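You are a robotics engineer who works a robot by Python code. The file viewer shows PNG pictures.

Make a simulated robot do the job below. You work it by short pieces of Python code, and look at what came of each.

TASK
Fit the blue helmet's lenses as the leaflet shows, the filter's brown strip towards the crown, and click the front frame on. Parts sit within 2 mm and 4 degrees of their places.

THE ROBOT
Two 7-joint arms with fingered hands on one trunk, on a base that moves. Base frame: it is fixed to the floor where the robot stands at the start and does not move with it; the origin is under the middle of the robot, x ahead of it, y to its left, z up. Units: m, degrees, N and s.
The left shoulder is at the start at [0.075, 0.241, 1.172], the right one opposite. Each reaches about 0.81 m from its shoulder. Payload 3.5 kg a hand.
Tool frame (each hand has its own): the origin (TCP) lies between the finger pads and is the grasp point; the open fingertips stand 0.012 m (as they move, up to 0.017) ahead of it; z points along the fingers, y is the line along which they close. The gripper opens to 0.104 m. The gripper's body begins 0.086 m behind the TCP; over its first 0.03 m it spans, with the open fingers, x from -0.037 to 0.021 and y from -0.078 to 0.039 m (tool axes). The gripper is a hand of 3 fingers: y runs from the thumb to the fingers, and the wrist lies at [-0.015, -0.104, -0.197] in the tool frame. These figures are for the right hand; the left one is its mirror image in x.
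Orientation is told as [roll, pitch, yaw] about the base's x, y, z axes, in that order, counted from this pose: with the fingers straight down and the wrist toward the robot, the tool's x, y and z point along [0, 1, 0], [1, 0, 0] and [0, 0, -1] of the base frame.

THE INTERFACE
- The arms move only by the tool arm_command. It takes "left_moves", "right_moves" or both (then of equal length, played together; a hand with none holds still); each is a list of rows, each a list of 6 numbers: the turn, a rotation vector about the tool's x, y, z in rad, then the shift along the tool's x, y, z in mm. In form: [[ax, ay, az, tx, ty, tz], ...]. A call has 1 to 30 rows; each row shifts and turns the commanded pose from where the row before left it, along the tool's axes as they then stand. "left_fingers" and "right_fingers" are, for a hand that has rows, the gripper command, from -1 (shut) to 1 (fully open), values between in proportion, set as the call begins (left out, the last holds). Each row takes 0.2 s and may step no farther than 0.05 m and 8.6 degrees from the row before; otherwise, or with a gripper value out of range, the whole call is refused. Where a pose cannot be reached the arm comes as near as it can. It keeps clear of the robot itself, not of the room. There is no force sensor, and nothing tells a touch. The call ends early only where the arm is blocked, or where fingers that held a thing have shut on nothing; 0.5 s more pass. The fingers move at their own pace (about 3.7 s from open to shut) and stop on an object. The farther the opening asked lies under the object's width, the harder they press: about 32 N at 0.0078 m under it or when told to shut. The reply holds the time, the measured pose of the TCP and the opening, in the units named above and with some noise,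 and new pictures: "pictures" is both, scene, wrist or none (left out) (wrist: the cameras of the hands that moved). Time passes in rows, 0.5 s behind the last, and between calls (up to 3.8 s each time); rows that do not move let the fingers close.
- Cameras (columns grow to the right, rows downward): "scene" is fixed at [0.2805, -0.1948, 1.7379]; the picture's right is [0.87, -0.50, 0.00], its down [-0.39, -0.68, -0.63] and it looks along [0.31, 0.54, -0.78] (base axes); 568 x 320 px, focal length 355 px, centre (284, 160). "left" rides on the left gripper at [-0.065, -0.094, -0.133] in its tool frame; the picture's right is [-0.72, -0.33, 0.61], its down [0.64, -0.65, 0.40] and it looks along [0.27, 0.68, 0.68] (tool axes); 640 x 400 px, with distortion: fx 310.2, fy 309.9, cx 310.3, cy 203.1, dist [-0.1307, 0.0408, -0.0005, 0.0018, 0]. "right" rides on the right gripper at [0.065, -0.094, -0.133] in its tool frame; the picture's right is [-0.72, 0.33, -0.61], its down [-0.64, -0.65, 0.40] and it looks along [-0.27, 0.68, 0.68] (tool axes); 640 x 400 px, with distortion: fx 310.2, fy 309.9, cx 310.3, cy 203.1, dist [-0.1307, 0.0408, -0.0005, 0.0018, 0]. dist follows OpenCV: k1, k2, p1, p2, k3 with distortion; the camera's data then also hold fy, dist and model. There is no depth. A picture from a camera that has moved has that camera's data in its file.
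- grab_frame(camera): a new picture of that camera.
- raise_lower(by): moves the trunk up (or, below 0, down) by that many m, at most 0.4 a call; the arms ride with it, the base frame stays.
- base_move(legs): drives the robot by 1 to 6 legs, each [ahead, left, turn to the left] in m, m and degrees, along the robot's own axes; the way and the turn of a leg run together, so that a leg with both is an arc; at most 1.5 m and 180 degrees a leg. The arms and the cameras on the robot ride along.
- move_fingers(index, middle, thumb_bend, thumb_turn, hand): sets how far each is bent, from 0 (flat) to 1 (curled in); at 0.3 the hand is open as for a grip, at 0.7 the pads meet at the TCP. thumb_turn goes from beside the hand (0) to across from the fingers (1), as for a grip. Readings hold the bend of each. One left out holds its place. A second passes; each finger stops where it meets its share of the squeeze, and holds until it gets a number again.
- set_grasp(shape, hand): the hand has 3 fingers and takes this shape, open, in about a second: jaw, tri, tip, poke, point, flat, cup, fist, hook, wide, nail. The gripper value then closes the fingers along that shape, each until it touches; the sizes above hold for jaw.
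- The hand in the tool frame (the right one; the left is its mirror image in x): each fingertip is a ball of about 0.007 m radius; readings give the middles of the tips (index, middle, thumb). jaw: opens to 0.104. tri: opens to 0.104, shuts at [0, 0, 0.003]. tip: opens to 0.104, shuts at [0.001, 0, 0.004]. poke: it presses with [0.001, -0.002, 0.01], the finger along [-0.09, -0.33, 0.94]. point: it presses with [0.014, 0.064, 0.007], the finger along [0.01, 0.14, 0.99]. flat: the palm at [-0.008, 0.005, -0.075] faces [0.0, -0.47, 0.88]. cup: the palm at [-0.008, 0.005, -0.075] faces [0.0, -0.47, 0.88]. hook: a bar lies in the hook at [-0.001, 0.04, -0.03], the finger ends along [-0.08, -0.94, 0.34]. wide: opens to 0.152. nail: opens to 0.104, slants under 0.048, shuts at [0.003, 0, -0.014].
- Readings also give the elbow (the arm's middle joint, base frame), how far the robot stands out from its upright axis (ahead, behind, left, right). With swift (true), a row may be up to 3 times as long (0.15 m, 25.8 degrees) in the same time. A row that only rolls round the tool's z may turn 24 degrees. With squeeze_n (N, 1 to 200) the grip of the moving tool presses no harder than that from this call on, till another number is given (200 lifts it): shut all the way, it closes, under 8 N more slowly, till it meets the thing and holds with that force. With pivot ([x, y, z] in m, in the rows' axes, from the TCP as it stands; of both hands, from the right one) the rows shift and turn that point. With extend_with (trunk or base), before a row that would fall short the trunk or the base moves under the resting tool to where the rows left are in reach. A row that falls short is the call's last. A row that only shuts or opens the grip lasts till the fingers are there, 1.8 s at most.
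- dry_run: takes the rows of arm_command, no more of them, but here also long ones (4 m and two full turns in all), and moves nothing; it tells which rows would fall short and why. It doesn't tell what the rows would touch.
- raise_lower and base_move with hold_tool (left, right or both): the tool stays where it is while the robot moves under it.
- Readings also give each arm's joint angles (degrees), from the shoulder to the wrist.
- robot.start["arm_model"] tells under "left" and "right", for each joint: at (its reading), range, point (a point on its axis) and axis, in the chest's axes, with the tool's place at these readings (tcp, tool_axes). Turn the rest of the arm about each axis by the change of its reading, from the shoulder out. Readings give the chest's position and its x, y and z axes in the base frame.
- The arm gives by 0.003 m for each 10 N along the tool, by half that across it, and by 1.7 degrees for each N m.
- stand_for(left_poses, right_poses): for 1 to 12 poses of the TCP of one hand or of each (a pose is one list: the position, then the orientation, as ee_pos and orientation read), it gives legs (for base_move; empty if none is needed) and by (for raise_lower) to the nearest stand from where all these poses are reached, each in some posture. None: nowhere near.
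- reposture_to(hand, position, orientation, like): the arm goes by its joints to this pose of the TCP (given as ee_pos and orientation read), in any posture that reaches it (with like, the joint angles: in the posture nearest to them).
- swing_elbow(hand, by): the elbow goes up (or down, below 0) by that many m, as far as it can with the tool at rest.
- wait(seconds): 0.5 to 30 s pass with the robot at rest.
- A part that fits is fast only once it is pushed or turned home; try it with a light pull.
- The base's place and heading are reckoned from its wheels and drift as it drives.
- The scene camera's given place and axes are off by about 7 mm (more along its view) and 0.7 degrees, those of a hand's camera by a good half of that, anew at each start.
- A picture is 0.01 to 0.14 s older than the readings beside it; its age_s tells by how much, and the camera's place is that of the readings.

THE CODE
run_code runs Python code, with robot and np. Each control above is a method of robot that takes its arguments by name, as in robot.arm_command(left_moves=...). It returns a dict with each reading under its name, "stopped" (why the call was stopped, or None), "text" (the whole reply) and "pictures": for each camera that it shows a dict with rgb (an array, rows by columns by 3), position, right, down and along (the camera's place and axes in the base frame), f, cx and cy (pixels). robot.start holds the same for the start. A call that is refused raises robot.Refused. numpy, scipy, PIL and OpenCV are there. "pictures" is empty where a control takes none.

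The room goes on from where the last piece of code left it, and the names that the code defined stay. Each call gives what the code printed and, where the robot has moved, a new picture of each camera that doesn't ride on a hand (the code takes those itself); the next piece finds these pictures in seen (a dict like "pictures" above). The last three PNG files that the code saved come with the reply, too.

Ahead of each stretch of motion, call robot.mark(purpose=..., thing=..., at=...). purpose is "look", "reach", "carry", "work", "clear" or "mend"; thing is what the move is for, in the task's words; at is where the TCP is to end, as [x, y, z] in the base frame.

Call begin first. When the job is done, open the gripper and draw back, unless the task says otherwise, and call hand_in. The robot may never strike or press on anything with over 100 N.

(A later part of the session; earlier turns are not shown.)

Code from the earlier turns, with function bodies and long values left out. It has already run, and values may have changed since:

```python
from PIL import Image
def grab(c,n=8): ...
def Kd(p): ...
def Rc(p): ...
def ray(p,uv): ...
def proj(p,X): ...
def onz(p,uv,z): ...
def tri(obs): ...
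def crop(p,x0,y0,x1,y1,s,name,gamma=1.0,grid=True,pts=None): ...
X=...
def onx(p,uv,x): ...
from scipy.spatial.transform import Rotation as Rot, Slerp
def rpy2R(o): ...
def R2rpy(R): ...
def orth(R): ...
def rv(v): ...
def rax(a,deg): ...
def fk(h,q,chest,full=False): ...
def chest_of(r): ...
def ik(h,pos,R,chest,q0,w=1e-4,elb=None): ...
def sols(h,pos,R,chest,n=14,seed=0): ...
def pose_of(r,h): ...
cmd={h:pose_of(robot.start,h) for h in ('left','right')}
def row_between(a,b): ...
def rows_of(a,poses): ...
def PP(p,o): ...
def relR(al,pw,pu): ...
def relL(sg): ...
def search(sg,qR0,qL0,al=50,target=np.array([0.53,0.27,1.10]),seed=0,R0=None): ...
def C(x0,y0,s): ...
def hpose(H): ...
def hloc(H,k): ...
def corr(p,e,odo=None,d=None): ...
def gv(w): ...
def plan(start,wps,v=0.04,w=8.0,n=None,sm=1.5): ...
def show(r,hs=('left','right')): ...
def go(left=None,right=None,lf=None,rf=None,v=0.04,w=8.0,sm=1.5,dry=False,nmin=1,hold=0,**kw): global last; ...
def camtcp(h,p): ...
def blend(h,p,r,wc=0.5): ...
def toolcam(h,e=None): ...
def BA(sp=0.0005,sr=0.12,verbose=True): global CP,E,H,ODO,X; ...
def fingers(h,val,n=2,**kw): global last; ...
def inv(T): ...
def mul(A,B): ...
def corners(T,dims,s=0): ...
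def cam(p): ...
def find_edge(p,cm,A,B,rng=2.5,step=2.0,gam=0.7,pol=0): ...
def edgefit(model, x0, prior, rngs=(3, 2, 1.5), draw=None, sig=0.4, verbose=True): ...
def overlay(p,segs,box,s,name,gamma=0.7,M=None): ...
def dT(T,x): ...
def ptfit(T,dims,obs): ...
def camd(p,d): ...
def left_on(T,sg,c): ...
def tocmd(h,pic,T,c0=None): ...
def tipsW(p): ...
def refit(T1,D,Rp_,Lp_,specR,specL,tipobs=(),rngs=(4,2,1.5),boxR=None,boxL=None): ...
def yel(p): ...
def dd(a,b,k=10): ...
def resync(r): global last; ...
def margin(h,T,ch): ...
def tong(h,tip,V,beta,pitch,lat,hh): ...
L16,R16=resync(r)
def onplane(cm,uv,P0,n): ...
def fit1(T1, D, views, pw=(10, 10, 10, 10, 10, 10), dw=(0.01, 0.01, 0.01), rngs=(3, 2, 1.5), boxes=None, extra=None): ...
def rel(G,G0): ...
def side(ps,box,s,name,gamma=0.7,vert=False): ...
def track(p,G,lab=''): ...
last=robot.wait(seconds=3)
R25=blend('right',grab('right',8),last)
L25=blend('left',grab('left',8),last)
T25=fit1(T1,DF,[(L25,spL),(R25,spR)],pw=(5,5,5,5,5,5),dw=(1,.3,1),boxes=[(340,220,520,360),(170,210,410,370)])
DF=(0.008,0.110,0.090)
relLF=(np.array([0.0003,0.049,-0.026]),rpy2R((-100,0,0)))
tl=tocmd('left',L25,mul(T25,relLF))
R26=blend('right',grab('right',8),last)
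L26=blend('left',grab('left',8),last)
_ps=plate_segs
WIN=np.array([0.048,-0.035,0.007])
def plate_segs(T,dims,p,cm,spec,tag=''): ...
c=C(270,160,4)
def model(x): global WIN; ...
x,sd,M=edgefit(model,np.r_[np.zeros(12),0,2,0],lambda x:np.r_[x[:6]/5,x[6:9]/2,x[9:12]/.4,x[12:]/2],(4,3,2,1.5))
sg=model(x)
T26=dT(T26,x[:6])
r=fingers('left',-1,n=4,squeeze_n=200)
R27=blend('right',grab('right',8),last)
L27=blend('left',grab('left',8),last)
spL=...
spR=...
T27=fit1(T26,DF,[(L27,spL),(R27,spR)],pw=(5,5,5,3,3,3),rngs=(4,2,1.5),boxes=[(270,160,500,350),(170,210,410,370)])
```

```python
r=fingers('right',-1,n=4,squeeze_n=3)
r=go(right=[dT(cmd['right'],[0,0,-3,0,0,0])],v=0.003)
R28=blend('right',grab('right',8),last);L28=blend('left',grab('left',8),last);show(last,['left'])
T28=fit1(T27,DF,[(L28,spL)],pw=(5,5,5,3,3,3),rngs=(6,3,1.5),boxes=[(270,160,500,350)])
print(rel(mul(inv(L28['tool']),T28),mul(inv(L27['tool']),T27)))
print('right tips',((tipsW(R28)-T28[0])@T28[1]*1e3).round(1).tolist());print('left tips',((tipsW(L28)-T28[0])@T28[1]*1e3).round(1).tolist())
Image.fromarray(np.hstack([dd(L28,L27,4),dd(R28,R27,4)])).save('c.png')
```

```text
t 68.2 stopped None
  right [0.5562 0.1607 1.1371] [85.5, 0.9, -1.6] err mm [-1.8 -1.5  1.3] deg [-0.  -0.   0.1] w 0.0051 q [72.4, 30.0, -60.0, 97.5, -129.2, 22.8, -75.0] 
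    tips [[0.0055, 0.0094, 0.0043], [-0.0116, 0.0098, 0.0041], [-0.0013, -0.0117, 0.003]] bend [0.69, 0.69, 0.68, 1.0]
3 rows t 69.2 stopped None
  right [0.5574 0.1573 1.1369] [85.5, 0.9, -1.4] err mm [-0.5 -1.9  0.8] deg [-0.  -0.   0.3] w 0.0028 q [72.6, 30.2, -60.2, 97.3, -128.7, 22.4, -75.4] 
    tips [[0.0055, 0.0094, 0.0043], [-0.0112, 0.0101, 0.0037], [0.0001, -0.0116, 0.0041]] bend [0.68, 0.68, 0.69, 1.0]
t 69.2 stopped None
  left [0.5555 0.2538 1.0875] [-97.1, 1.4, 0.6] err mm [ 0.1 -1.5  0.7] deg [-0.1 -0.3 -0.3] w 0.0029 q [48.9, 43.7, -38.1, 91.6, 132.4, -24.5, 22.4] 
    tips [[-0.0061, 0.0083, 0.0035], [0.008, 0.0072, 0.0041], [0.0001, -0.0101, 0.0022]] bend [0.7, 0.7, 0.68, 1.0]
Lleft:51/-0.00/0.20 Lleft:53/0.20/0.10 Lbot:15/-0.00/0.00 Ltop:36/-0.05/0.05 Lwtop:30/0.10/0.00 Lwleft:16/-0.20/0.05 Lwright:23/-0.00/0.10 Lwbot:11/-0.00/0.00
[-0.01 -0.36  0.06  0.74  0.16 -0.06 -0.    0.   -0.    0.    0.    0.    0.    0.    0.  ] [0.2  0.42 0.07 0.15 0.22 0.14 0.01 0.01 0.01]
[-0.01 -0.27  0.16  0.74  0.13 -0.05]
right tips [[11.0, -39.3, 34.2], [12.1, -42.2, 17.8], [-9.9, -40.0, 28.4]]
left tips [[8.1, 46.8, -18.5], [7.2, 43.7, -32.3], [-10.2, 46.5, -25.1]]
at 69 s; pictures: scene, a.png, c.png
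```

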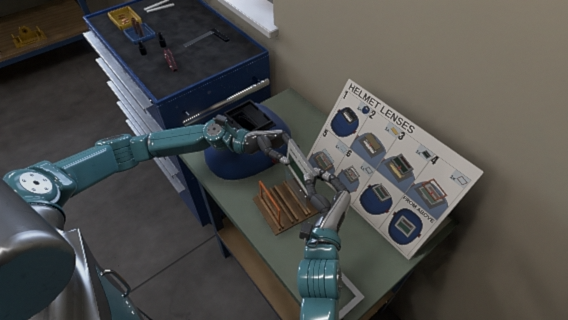

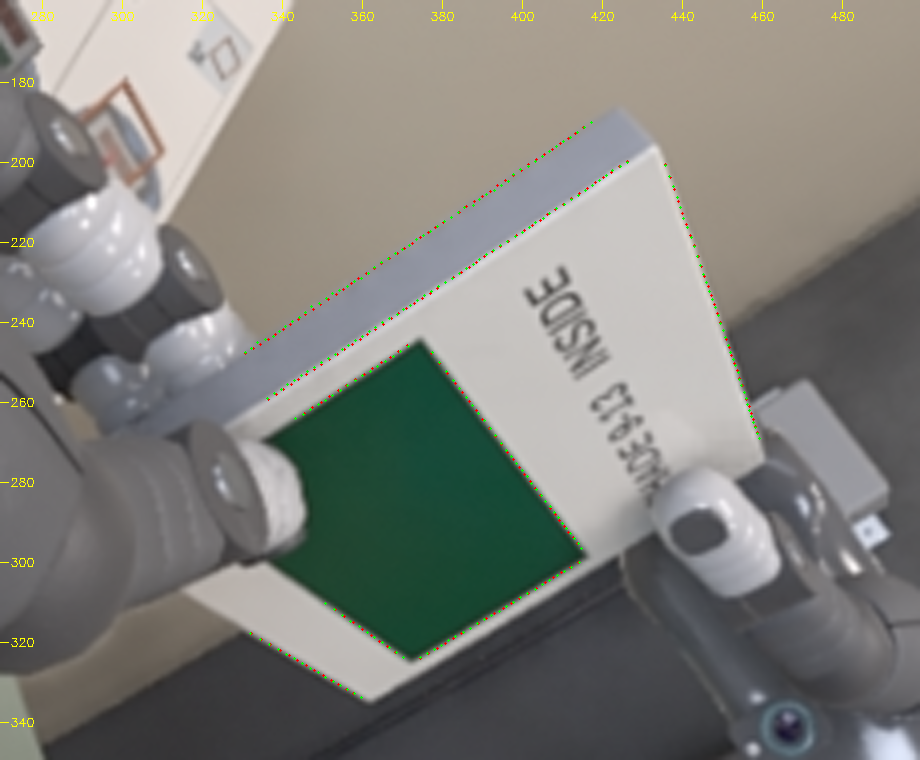

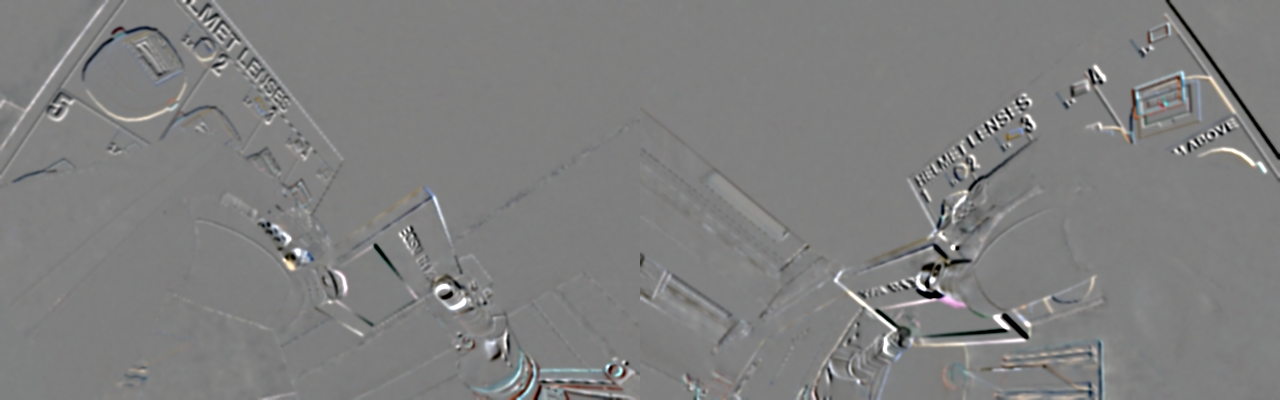

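```python
r=fingers('right',gv(0.022),n=2,squeeze_n=200);show(r,['left'])
L29=blend('left',grab('left',8),last)
T29=fit1(T28,DF,[(L29,spL)],pw=(5,5,5,3,3,3),rngs=(7,3,1.5),boxes=[(270,160,500,350)])
GL=mul(inv(L29['tool']),T29);print(rel(GL,mul(inv(L27['tool']),T27)));print('left tips',((tipsW(L29)-T29[0])@T29[1]*1e3).round(1).tolist())
c=C(420,225,9)
print('table corner',onz(CP['L2'],c(1043,662),0.853),onz(CP['L2'],c(700,180),0.853))
crop(R16,300,280,480,400,8,'b.png',gamma=0.6)
```

```text
t 70.8 stopped None
  right [0.5575 0.1572 1.1368] [85.6, 0.8, -1.5] err mm [-0.4 -2.   0.7] deg [ 0.1 -0.1  0.2] w 0.0183 q [72.5, 30.2, -60.2, 97.3, -128.7, 22.4, -75.4] 
    tips [[0.0063, 0.0186, 0.0034], [-0.0103, 0.0173, 0.0044], [-0.0011, -0.0188, 0.0036]] bend [0.61, 0.61, 0.64, 1.0]
t 70.8 stopped None
  left [0.5565 0.2547 1.088 ] [-97.0, 1.4, 0.6] err mm [ 1.1 -0.6  1.2] deg [ 0.  -0.3 -0.3] w 0.0023 q [48.9, 43.7, -38.1, 91.6, 132.4, -24.6, 22.4] 
    tips [[-0.0059, 0.0083, 0.0029], [0.01, 0.0068, 0.0027], [0.0001, -0.0101, 0.0022]] bend [0.7, 0.7, 0.68, 1.0]
Lleft:51/-0.01/0.20 Lleft:52/0.19/0.10 Lbot:15/0.01/0.01 Ltop:35/-0.10/0.09 Lwtop:30/0.10/0.01 Lwleft:16/-0.17/0.05 Lwright:23/0.01/0.10 Lwbot:11/0.00/0.10
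[ 2.14 -0.76 -1.97  2.29  2.98  0.58 -0.    0.   -0.    0.    0.    0.    0.    0.    0.  ] [0.21 0.42 0.08 0.16 0.22 0.14 0.01 0.01 0.01]
[ 1.52 -1.09 -2.22  3.02  3.12  0.52]
left tips [[7.9, 47.5, -18.0], [7.4, 44.2, -33.6], [-10.1, 46.5, -25.1]]
table corner [ 0.4692 -0.0917  0.853 ] [ 0.5785 -0.0704  0.853 ]
at 71 s; pictures: scene, a.png, b.png
```

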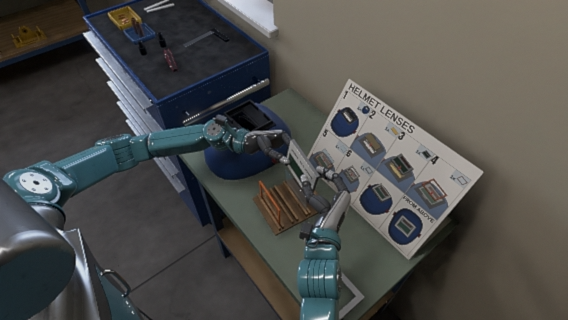

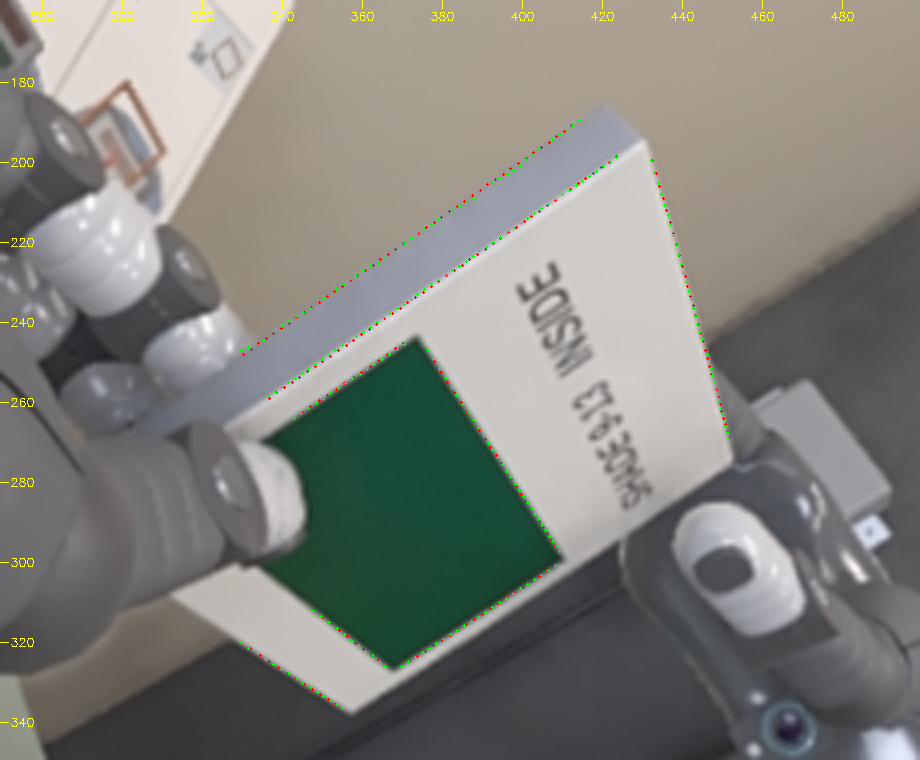

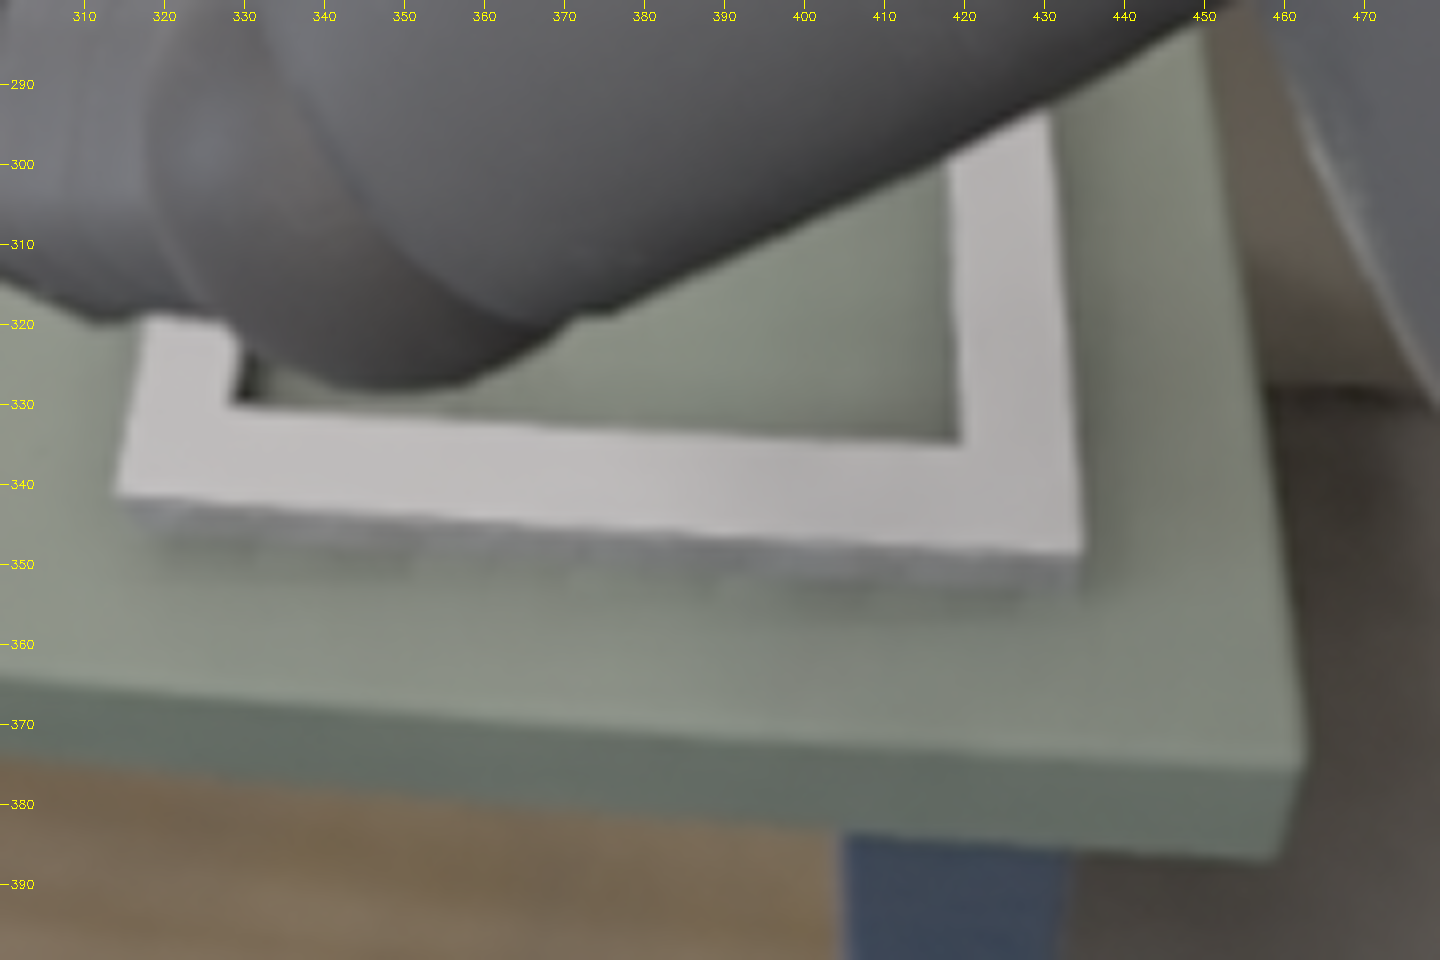

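```python
oo=np.array([0.002,-0.0015,0]);ex=rax((0,0,1),8.7)[:,0];ey=rax((0,0,1),8.7)[:,1]
sideC=(X['FrFL']+X['FrNL'])/2+oo;p0=sideC+0.021*ey;p0[2]=0.864;Rq=rpy2R((0,0,17))
robot.mark(purpose='mend',thing='front frame, to serve as a tong for the fallen lens',at=p0.tolist())
r=go(right=[dT(cmd['right'],[0,0,-45,0,0,0])+(0.02,),PP((0.53,0.07,1.02),(35,0,8)),(p0+[0,0,0.03],Rq)],left=[dT(cmd['left'],[0,0,-30,0,0,0])+(0.015,),PP((0.50,0.36,1.15),(-48,0,0))],rf=gv(0.06))
R30=blend('right',grab('right',8),last);L30=blend('left',grab('left',8),last)
FR=np.array([X[k]+oo for k in ('FrFL','FrFR','FrNR','FrNL')])
crop(R30,0,0,640,400,2,'a.png',gamma=0.7,pts=proj(cam(R30),FR));crop(L30,0,0,640,400,2,'b.png',gamma=0.7,pts=proj(cam(L30),np.r_[FR,corners(mul(L30['tool'],GL),DF,-1)]))
```

```text
15 rows t 74.3 stopped None
  left [0.5017 0.3581 1.151 ] [-48.0, 0.1, -0.2] err mm [ 1.7 -1.9  1. ] deg [ 0.   0.1 -0.2] w 0.0023 q [85.5, 66.7, -53.6, 101.5, 101.5, -58.1, 48.6] 
    tips [[-0.0059, 0.0083, 0.0029], [0.01, 0.0068, 0.0027], [0.0001, -0.0101, 0.0022]] bend [0.7, 0.7, 0.68, 1.0]
  right [0.5147 0.0875 0.8947] [0.0, -0.1, 16.9] err mm [-2.5  0.2  0.7] deg [ 0.  -0.1 -0.1] w 0.0612 q [94.6, 23.3, -99.3, 96.7, -130.2, 62.4, -110.7] 
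    tips [[0.0063, 0.0375, 0.0039], [-0.011, 0.037, 0.0033], [0.0001, -0.0391, 0.0042]] bend [0.47, 0.47, 0.45, 1.0]
at 74 s; pictures: scene, a.png, b.png
```

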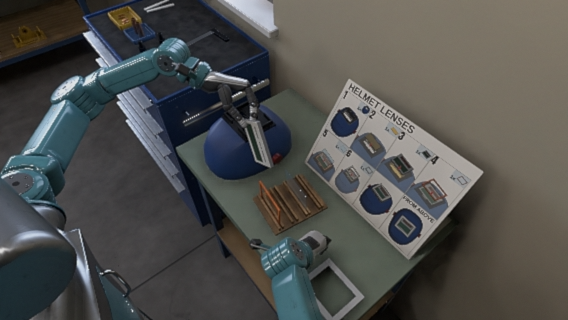

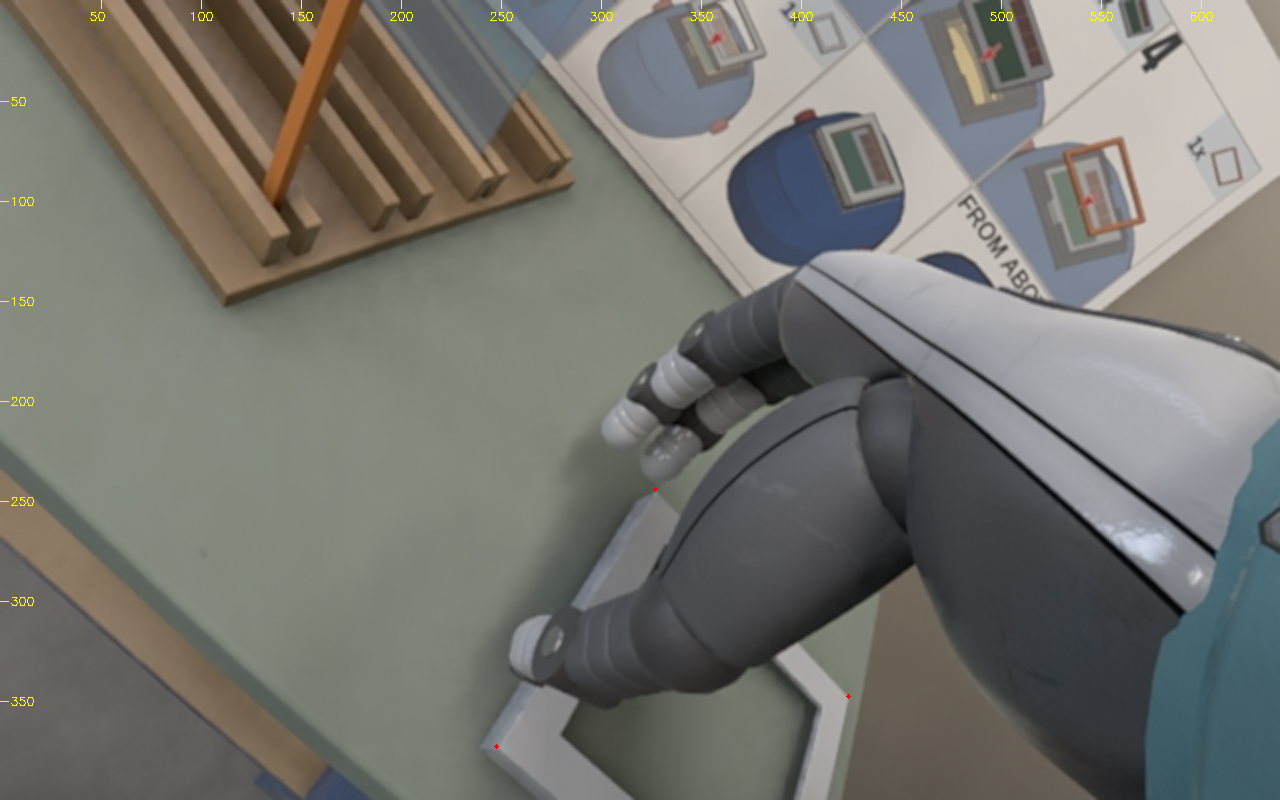

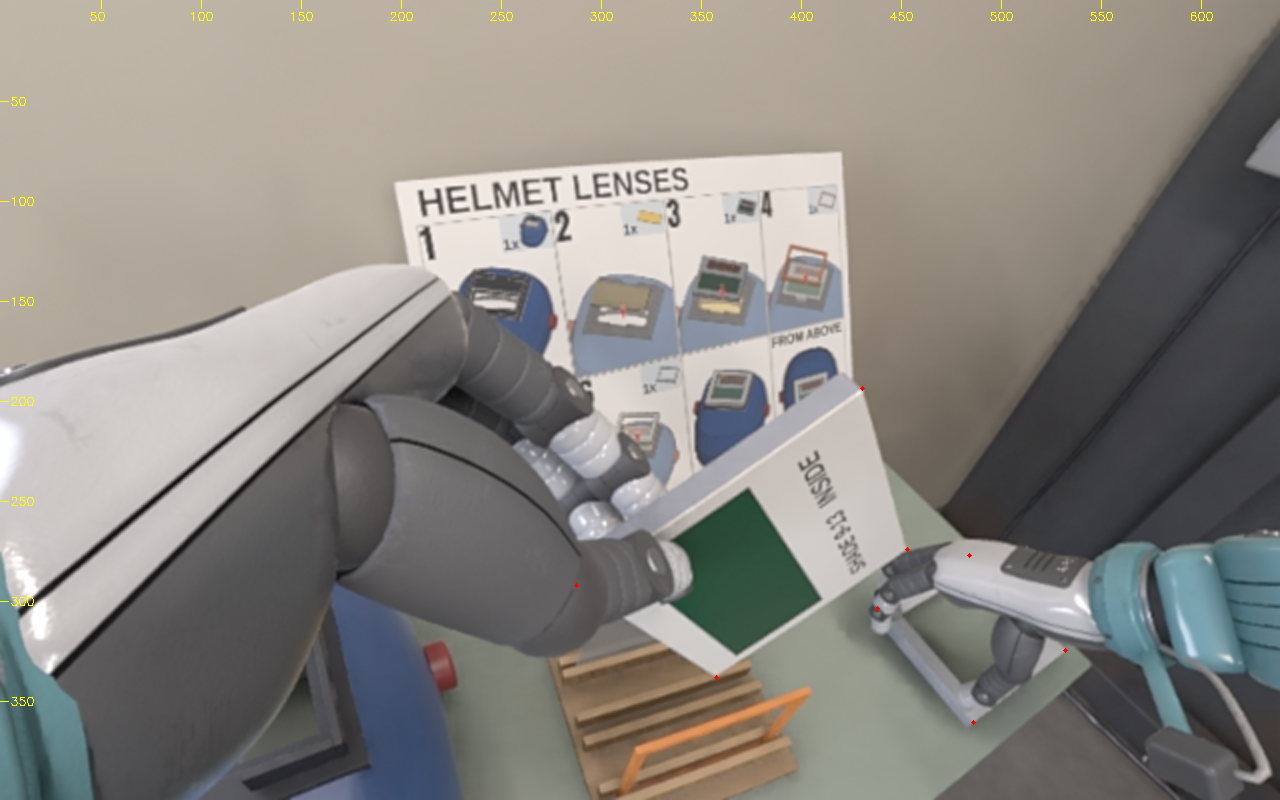

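```python
# frame model: origin in the middle of its top face, x along the short side, y along the long side, z up
FD=np.array([0.054,0.064,0.015,0.009,0.003])
def frame_segs(T,p,cm,spec,FD=FD,tag=''):
    a,b,w,h,tp=FD;out=[]
    for k,side_,t0,t1 in spec:
        aa,bb,z={'to':(a,b,0),'bo':(a,b,-h),'ti':(a-w,b-w,0),'bi':(a-w,b-w,-tp)}[k]
        A,B={'L':((aa,bb),(-aa,bb)),'N':((-aa,bb),(-aa,-bb)),'R':((-aa,-bb),(aa,-bb)),'F':((aa,-bb),(aa,bb))}[side_]
        A=T[0]+T[1]@np.r_[A,z];B=T[0]+T[1]@np.r_[B,z];out.append((tag+k+side_,p,cm,A+t0*(B-A),A+t1*(B-A)))
    return out
TFr=(FR.mean(0),rax((0,0,1),8.7))
sp30=[('to','L',.05,.42),('bo','L',.05,.45),('to','L',.85,.98),('bo','L',.82,.98),('to','N',.03,.25),('ti','N',.03,.3),('ti','L',.88,.98),('to','R',.03,.3),('ti','R',.03,.2),('to','F',.85,.98)]
def model(x):
    T=dT(TFr,x[:6]);fd=FD+np.r_[x[6:10],0]/1000
    return frame_segs(T,R30,cam(R30),sp30,fd)
overlay(R30,model(np.zeros(10)),(220,220,460,400),6,'a.png')
```

```text
at 74 s; pictures: a.png
```

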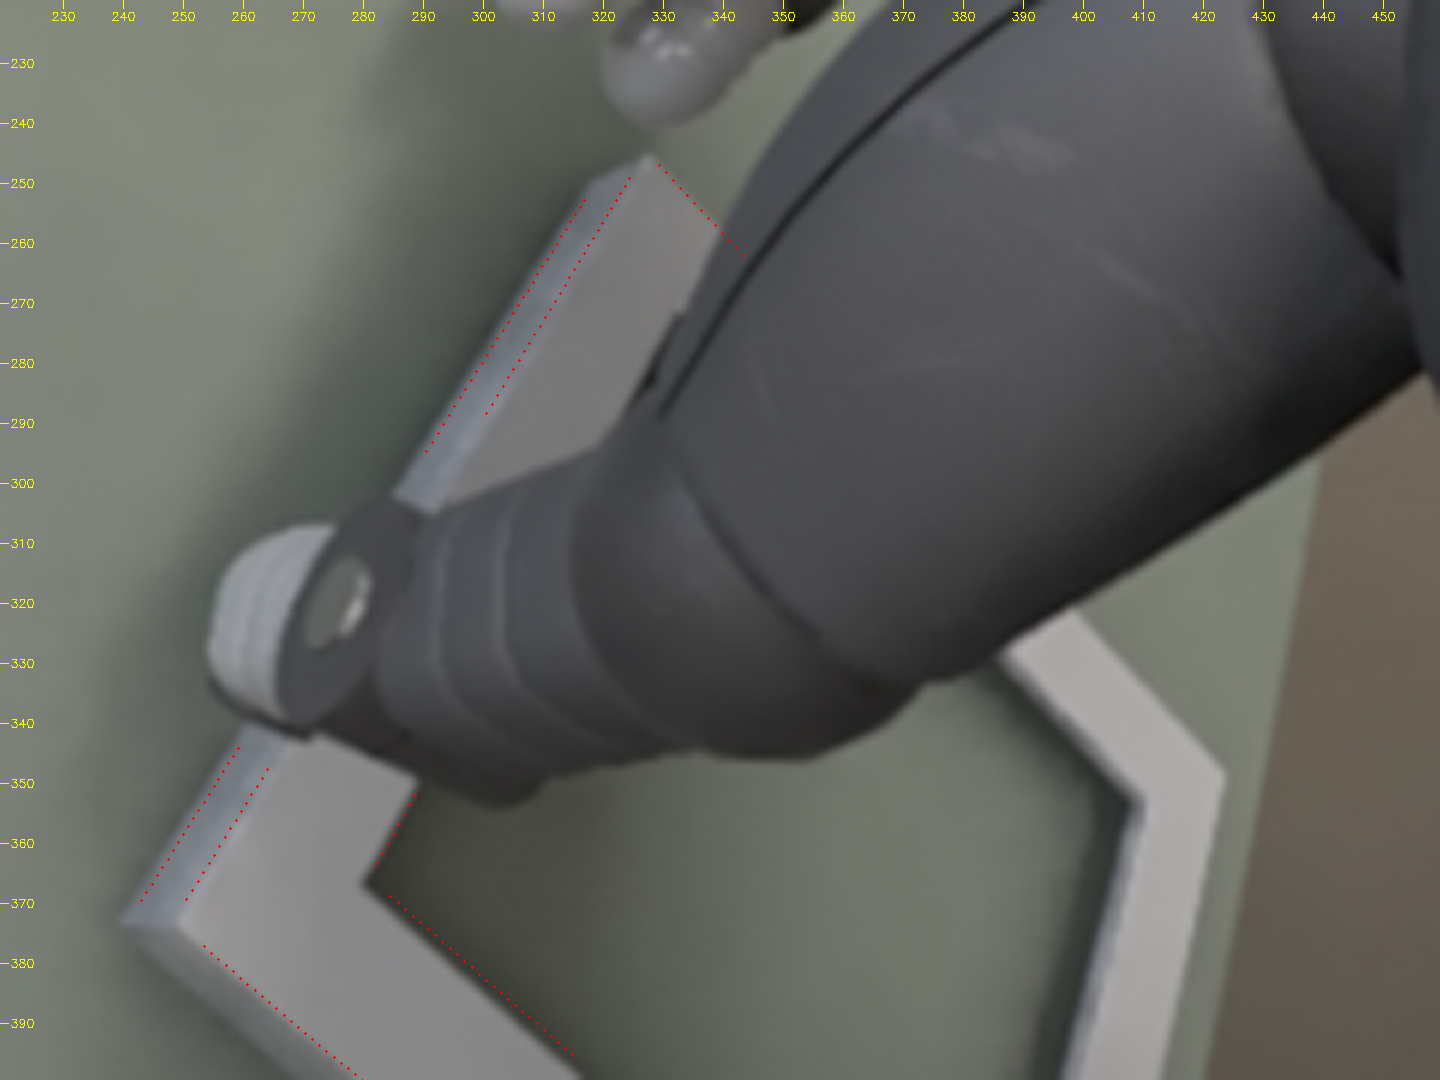

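```python
sp30=[('to','L',.05,.48),('bo','L',.05,.48),('to','L',.85,.98),('bo','L',.84,.98),('to','N',.03,.18),('ti','N',.03,.3),('ti','L',.9,.98),('to','R',.65,.97),('ti','R',.6,.97),('to','F',.89,.98),('to','F',.03,.25),('ti','F',.03,.25)]
def model(x):
    T=dT(TFr,x[:6]);fd=FD+np.r_[x[6:10],0]/1000
    return frame_segs(T,R30,cam(R30),sp30,fd)+frame_segs(T,L16,camd(L16,x[10:16]),[(k,s,.05,.95) for k in ('to','ti') for s in 'LNRF' if k+s not in('tiR',)],fd,'L')+frame_segs(T,R16,camd(R16,x[16:22]),[('to','N',.05,.95),('ti','N',.05,.95),('to','R',.05,.5),('ti','R',.05,.4),('to','L',.8,.97)],fd,'R')
x,sd,M=edgefit(model,np.r_[np.zeros(9),2,np.zeros(9),-.1,-.6,0],lambda x:np.r_[x[:3]/3,x[3:5]/.2,x[5],x[6:10]/1.5,x[10:13]/1,x[13:16]/.3,x[16:19]/1.5,x[19:22]/.4],(4,2,1.5));print(x.round(2),sd[:10].round(2))
T30=dT(TFr,x[:6]);print(T30[0],FD+np.r_[x[6:10],0]/1000)
overlay(R30,model(x),(220,220,460,400),5,'a.png',M=M)
for u in ((439,300),(422,395)): print('table edge',T30[1].T@(onz(cam(R30),u,T30[0][2]-0.011)-T30[0]))
```

```text
toL:19/0.92/0.40 boL:26/-0.18/0.00 toL:11/0.02/0.10 boL:13/0.02/0.00 toN:13/0.20/0.00 tiN:19/-0.31/0.00 tiL:5/0.01/0.00 toR:19/-0.01/0.10 tiR:3/0.08/0.10 toF:7/-0.11/0.00 toF:13/-0.10/0.00 tiF:8/0.39/0.30 LtoL:28/-0.20/0.10 LtoN:20/-0.00/0.10 LtoR:24/-1.10/0.10 LtoF:19/-0.01/0.00 LtiL:20/-0.01/0.10 LtiN:15/0.09/0.00 LtiF:15/0.09/0.10 RtoN:54/0.00/0.10 RtiN:41/-0.01/0.10 RtoR:20/-0.00/0.00 RtiR:11/0.09/0.00 RtoL:7/0.08/0.00
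[ 0.02 -1.09 -0.65  0.    0.02 -0.15  0.36  0.55 -0.56  2.1   0.41 -0.18  0.08 -0.01 -0.07  0.04 -0.27 -0.25 -0.61 -0.   -0.1   0.01] [0.48 0.62 0.78 0.13 0.17 0.11 0.24 0.29 0.11 0.33]
[0.5303 0.002  0.8611] [0.0544 0.0646 0.0144 0.0111 0.003 ]
table edge [ 0.1309 -0.0858 -0.0109]
table edge [ 0.0255 -0.0881 -0.011 ]
at 74 s; pictures: a.png
```

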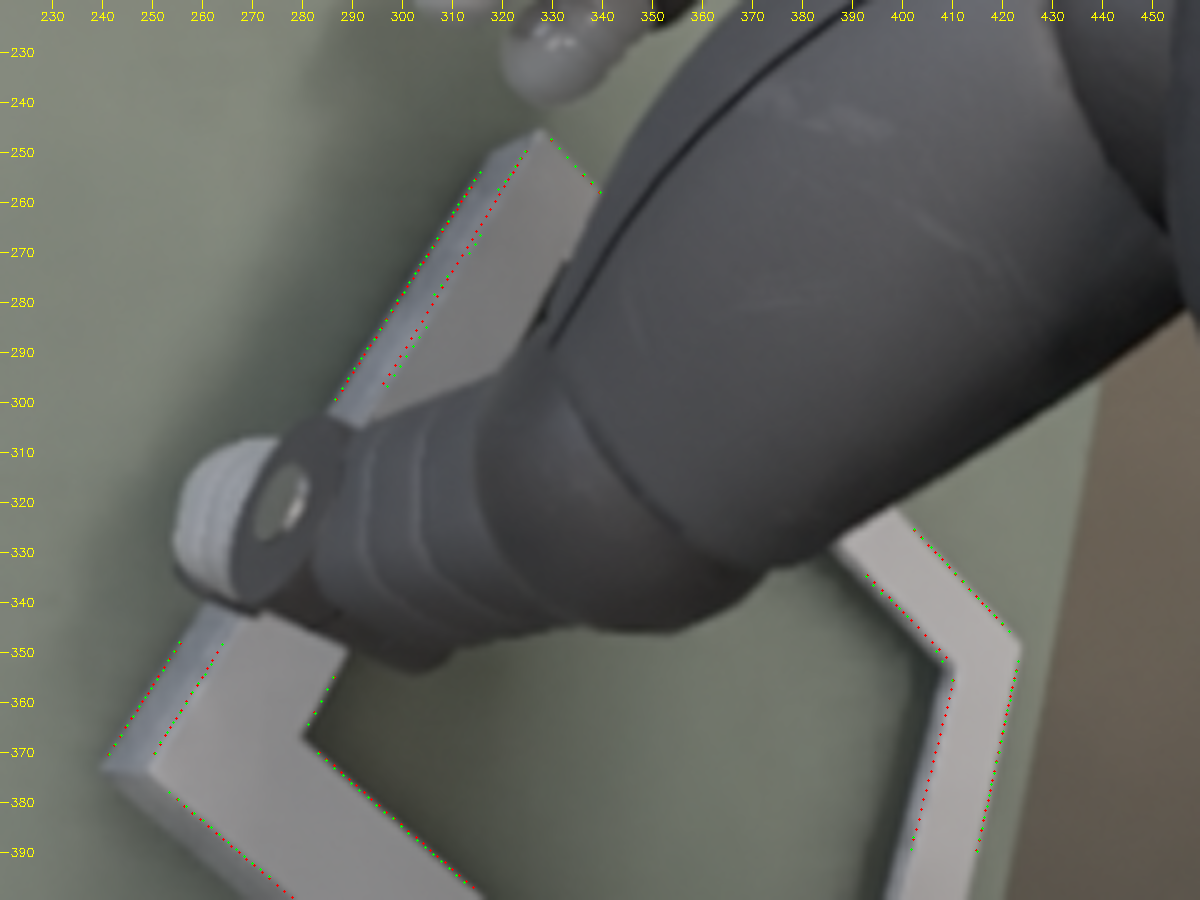

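```python
FD=np.array([0.0545,0.0645,0.0145,0.011,0.003])
ey=T30[1][:,1]
pa=T30[0]+ey*(0.0645+0.021);pa[2]=T30[0][2]+0.0012
A=tocmd('right',R30,(pa,R30['tool'][1]));B=(A[0]-0.061*ey,A[1])
r=go(right=[A+(0.015,),B+(0.012,),(B[0]+0.006*ey+[0,0,0.03],B[1],0.015)],sm=1.0)
R31=blend('right',grab('right',8),last);S31=grab('scene',6)
T1=(T30[0]-0.052*ey,T30[1])
def model(x): return frame_segs(dT(T1,x[:6]),R31,cam(R31),[('bo','L',.05,.4),('to','L',.88,.98),('bo','L',.88,.98),('to','N',.03,.18),('ti','N',.03,.3),('to','R',.65,.97),('to','F',.92,.98),('to','F',.03,.2),('ti','F',.03,.2)],FD)
x,sd,M=edgefit(model,np.zeros(6),lambda x:x/np.array([5,5,.8,.2,.2,3]),(6,3,1.5));print(x.round(2),sd.round(2));T31=dT(T1,x)
overlay(R31,model(x),(200,200,460,400),5,'a.png',M=M)
```

```text
11 rows t 77.0 stopped None
  right [0.5258 0.0323 0.8909] [0.1, 0.0, 17.0] err mm [-1.   0.1 -1.2] deg [0.1 0.  0. ] w 0.0612 q [95.6, 31.5, -101.3, 98.6, -128.7, 57.2, -115.2] 
    tips [[0.0063, 0.0375, 0.0039], [-0.011, 0.037, 0.0033], [0.0001, -0.0391, 0.0042]] bend [0.47, 0.47, 0.45, 1.0]
boL:21/-0.20/0.00 toL:10/0.08/0.10 boL:9/-0.01/0.00 toN:14/0.29/0.00 tiN:21/-0.31/0.00 toR:19/-0.10/0.00 toF:4/0.00/0.05 toF:10/-0.00/0.00 tiF:8/0.05/0.05
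[-0.2   2.13  0.64 -0.12  0.05  0.61] [0.18 0.18 0.31 0.11 0.15 0.08]
at 77 s; pictures: scene, a.png
```

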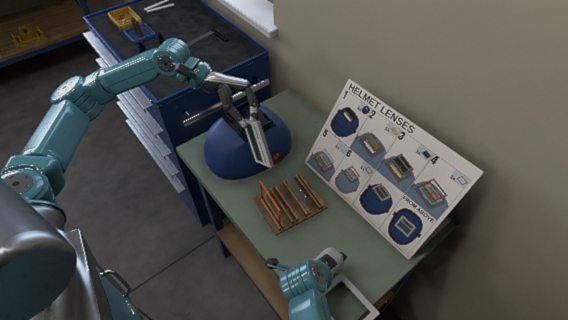

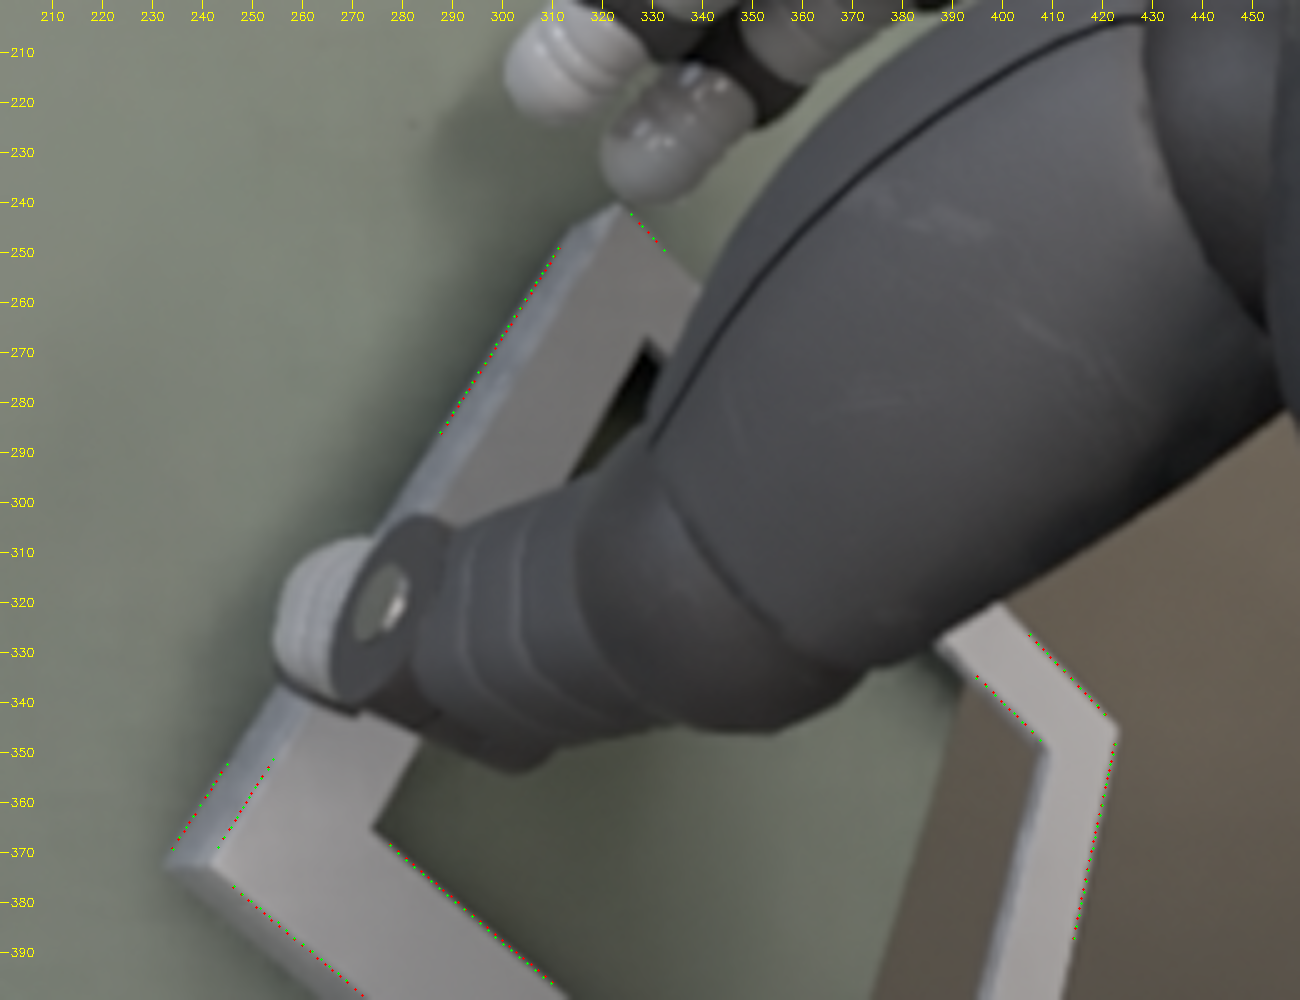

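```python
ph=np.radians(12);Rl=np.array([[1,0,0],[0,np.sin(ph),-np.cos(ph)],[0,np.cos(ph),np.sin(ph)]]).T
relRF=(np.array([-0.0305,-0.0545,-0.0017])-Rl@np.array([0,-0.0007,0.0035]),Rl)
g=mul(T31,relRF);ey=T31[1][:,1];pre=(g[0]-0.04*ey,g[1])
mid=Slerp([0,1],Rot.from_matrix([cmd['right'][1],g[1]]))
r=go(right=[(np.array([0.53,-0.06,0.95]),mid(0.35).as_matrix()),(g[0]-0.075*ey+[0,0,0.07],mid(0.8).as_matrix()),pre],rf=gv(0.03))
if r:
    R32=blend('right',grab('right',8),last);L32=blend('left',grab('left',8),last)
    allF=[(k,s,.02,.98) for k in ('to','ti','bo') for s in 'LNRF']
    overlay(R32,frame_segs(T31,R32,cam(R32),allF,FD),(0,0,640,400),2,'a.png');overlay(L32,frame_segs(T31,L32,cam(L32),allF,FD),(440,220,640,400),6,'b.png')
```

```text
18 rows; DRY: right hand would fall short: row 13, 14, 15, 16, 17, 18 (row 13: the arm is stretched; short by 0.012 m and 5.0 degrees; the last pose is in reach with the trunk moved by -0.15 m; with extend_with the robot looks for a place from which the rows are in reach)
right fingertips at the last pose, as now bent (base frame): [[0.526, -0.136, 0.823], [0.51, -0.139, 0.823], [0.523, -0.152, 0.897]]
at 77 s; pictures: scene
```

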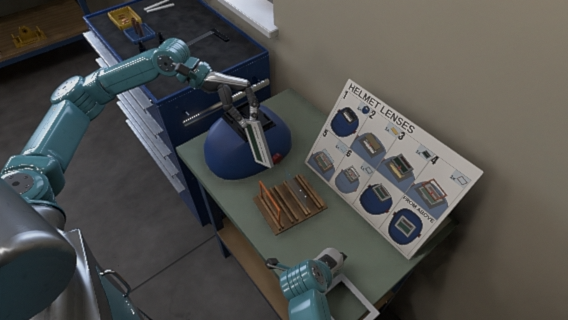

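```python
c0=dict(cmd)
r=robot.raise_lower(by=-0.13,hold_tool='both');print(r['stopped'],r['chest position']);show(r)
L32,R32=resync(r);print({h:(cmd[h][0]-c0[h][0])*1e3 for h in cmd})
mid=Slerp([0,1],Rot.from_matrix([cmd['right'][1],g[1]]))
r=go(right=[(np.array([0.53,-0.06,0.95]),mid(0.35).as_matrix()),(g[0]-0.075*ey+[0,0,0.07],mid(0.8).as_matrix()),pre],rf=gv(0.03))
if r:
    R32=blend('right',grab('right',8),last);L32=blend('left',grab('left',8),last)
    allF=[(k,s,.02,.98) for k in ('to','ti','bo') for s in 'LNRF']
    overlay(R32,frame_segs(T31,R32,cam(R32),allF,FD),(0,0,640,400),2,'a.png');overlay(L32,frame_segs(T31,L32,cam(L32),allF,FD),(440,220,640,400),6,'b.png')
```

```text
None [0.0596, 0.1196, 1.0454]
t 79.6 stopped None
  left [0.5006 0.3579 1.1507] [-48.1, 0.1, -0.1] err mm [ 0.6 -2.1  0.7] deg [-0.1  0.1 -0.1] w 0.0024 q [110.1, 62.4, -46.4, 98.0, 104.3, -78.0, 58.5] 
    tips [[-0.0059, 0.0083, 0.0029], [0.01, 0.0068, 0.0027], [0.0001, -0.0101, 0.0022]] bend [0.7, 0.7, 0.68, 1.0]
  right [0.5259 0.0324 0.8925] [0.1, -0.1, 16.9] err mm [-0.9  0.2  0.4] deg [ 0.1 -0.1 -0.1] w 0.0612 q [115.8, 36.6, -91.2, 112.7, -114.6, 73.0, -115.8] 
    tips [[0.0063, 0.0375, 0.0039], [-0.011, 0.037, 0.0033], [0.0001, -0.0391, 0.0042]] bend [0.47, 0.47, 0.45, 1.0]
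{'left': array([ 0.285 , -1.0025,  0.9172]), 'right': array([-1.31  ,  0.7963, -0.0322])}
18 rows t 83.7 stopped None
  right [ 0.5242 -0.1496  0.858 ] [-179.5, 78.1, 99.9] err mm [ 1.2 -0.8 -0.9] deg [0.  0.  0.2] w 0.0297 q [87.0, 53.8, -79.4, 56.5, -32.7, 91.5, -102.8] 
    tips [[0.006, 0.0217, 0.0041], [-0.0113, 0.0222, 0.0043], [-0.0011, -0.023, 0.0032]] bend [0.59, 0.59, 0.58, 1.0]
at 84 s; pictures: scene, a.png, b.png
```

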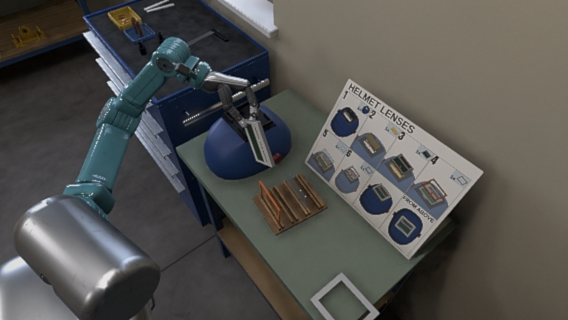

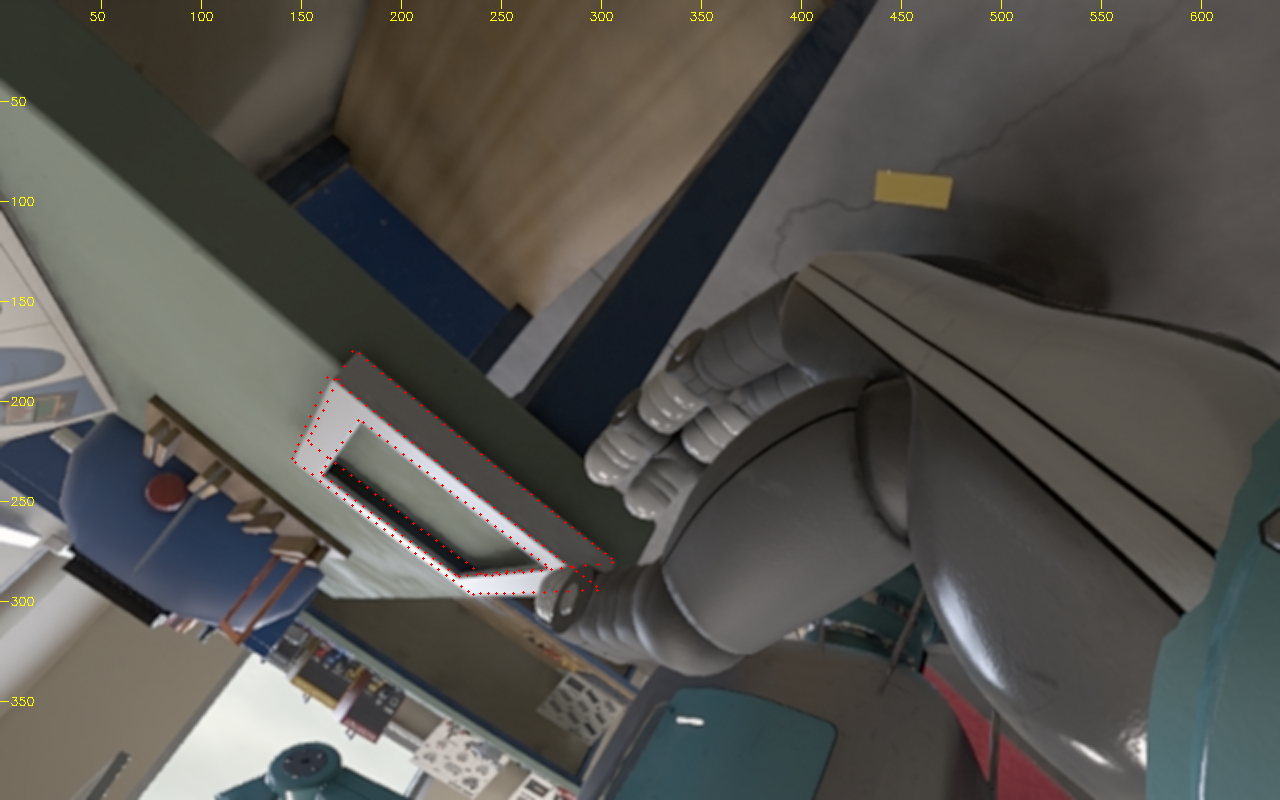

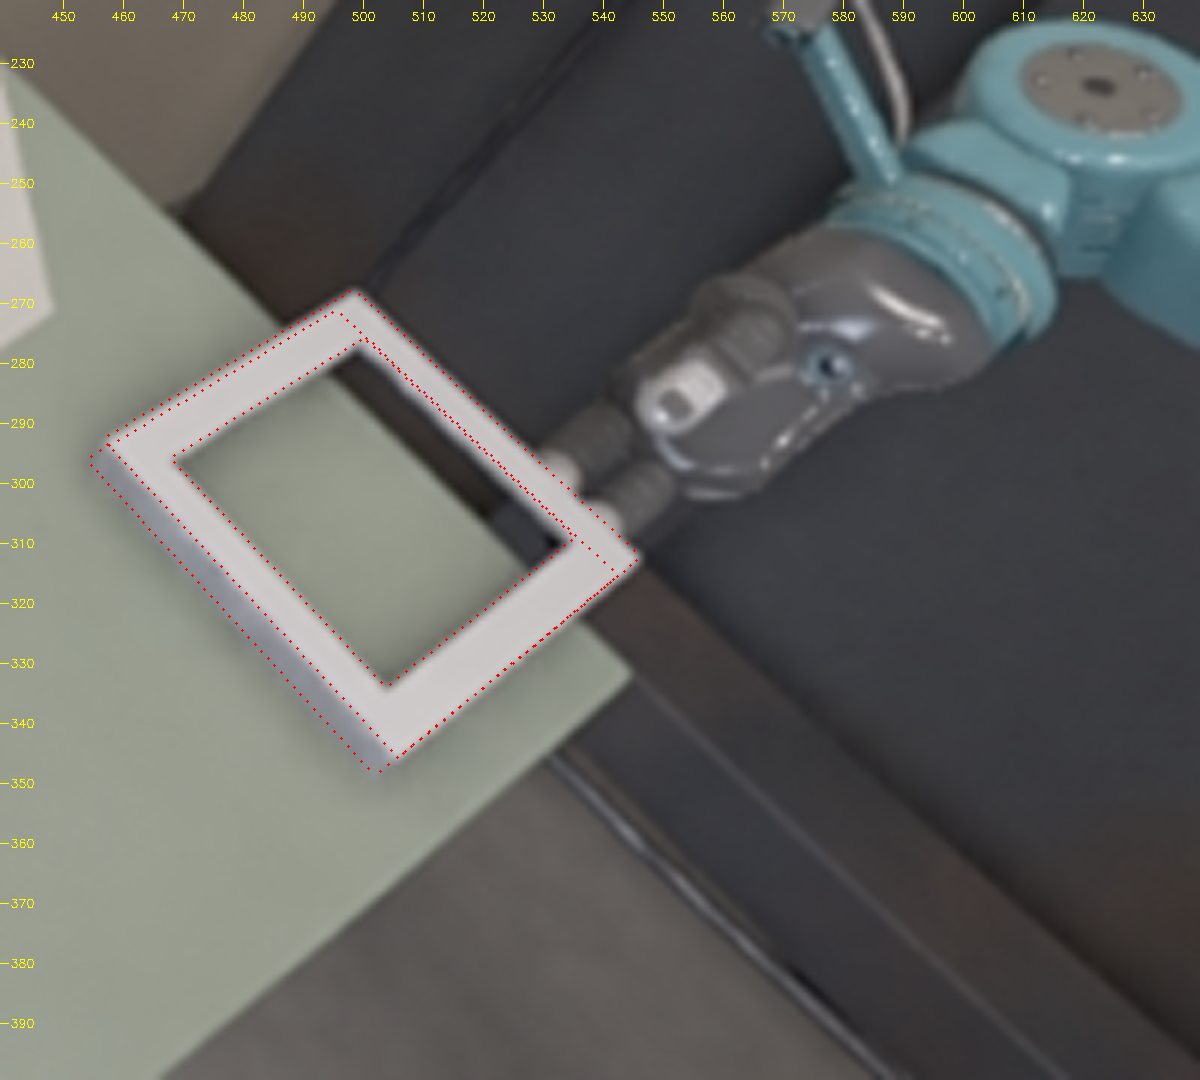

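```python
def fitF(T,views,pw=(3,3,3,.4,.4,.6),rngs=(3,2,1.5),box=None,s=5):
    def model(x):
        TT=dT(T,x[:6]);o=[]
        for i,(p,sp) in enumerate(views): o+=frame_segs(TT,p,cam(p) if i==0 else camd(p,x[6:12]),sp,FD,p['hand'][0].upper())
        return o
    x,sd,M=edgefit(model,np.zeros(12),lambda x:np.r_[x[:6]/np.array(pw),x[6:9]/1.2,x[9:]/.25],rngs);print(x.round(2),sd[:6].round(2))
    if box: overlay(views[0][0],model(x),box,s,'a.png',M=M)
    TT=dT(T,x[:6]);print('tips',((tipsW(views[0][0])-TT[0])@TT[1]*1e3).round(1).tolist());return TT
sp=[('to','R',.2,.97),('bo','R',.05,.97),('ti','R',.1,.95),('to','F',.05,.95),('ti','F',.05,.95),('to','L',.05,.95),('ti','L',.05,.95),('ti','N',.05,.8),('to','N',.05,.5)]
T32=fitF(T31,[(R32,sp)])
g=tocmd('right',R32,mul(T32,relRF))
r=go(right=[g],v=0.012)
R33=blend('right',grab('right',8),last);L33=blend('left',grab('left',8),last)
sp=[('to','R',.45,.97),('bo','R',.25,.97),('ti','R',.35,.95),('to','F',.05,.95),('ti','F',.05,.95),('to','L',.05,.95),('ti','L',.05,.95),('ti','N',.05,.4),('to','N',.05,.3)]
T33=fitF(T32,[(R33,sp)],box=(110,120,380,340))
crop(L33,440,220,640,400,6,'b.png',gamma=0.7)
```

```text
RtoR:67/0.02/0.03 RboR:77/-1.20/0.07 RtiR:51/0.28/0.06 RtoF:20/0.10/0.09 RtiF:14/-0.05/0.15 RtoL:50/-0.29/0.02 RtiL:38/0.20/0.01 RtiN:16/0.21/0.10 RtoN:11/-0.09/0.20
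[-1.25  1.46  0.13  0.17  0.02 -0.08  0.    0.    0.    0.    0.    0.  ] [0.1  0.76 0.18 0.1  0.16 0.16]
tips [[-22.4, -91.3, -23.9], [-39.7, -91.1, -24.4], [-29.5, -101.3, 19.6]]
6 rows t 85.4 stopped None
  right [ 0.5162 -0.1083  0.8573] [-180.0, 78.2, 99.4] err mm [ 1.9 -0.7 -2.1] deg [-0.3 -0.1  0.4] w 0.0297 q [85.5, 55.7, -78.7, 68.3, -33.2, 82.8, -98.1] 
    tips [[0.006, 0.0217, 0.0041], [-0.0113, 0.0222, 0.0043], [-0.0011, -0.023, 0.0032]] bend [0.59, 0.59, 0.58, 1.0]
RtoR:58/0.11/0.01 RboR:61/-1.39/0.02 RtiR:44/0.11/0.00 RtoF:29/0.09/0.11 RtiF:21/-0.20/0.01 RtoL:57/-0.20/0.00 RtiL:43/0.20/0.00 RtiN:8/0.29/0.10 RtoN:7/-0.61/0.10
[ 0.27  0.02 -0.29  0.16  0.09  0.12  0.    0.    0.    0.    0.    0.  ] [0.1  0.68 0.2  0.1  0.15 0.16]
tips [[-24.5, -49.2, -23.6], [-41.8, -48.9, -24.1], [-31.7, -59.2, 20.0]]
at 85 s; pictures: scene, a.png, b.png
```

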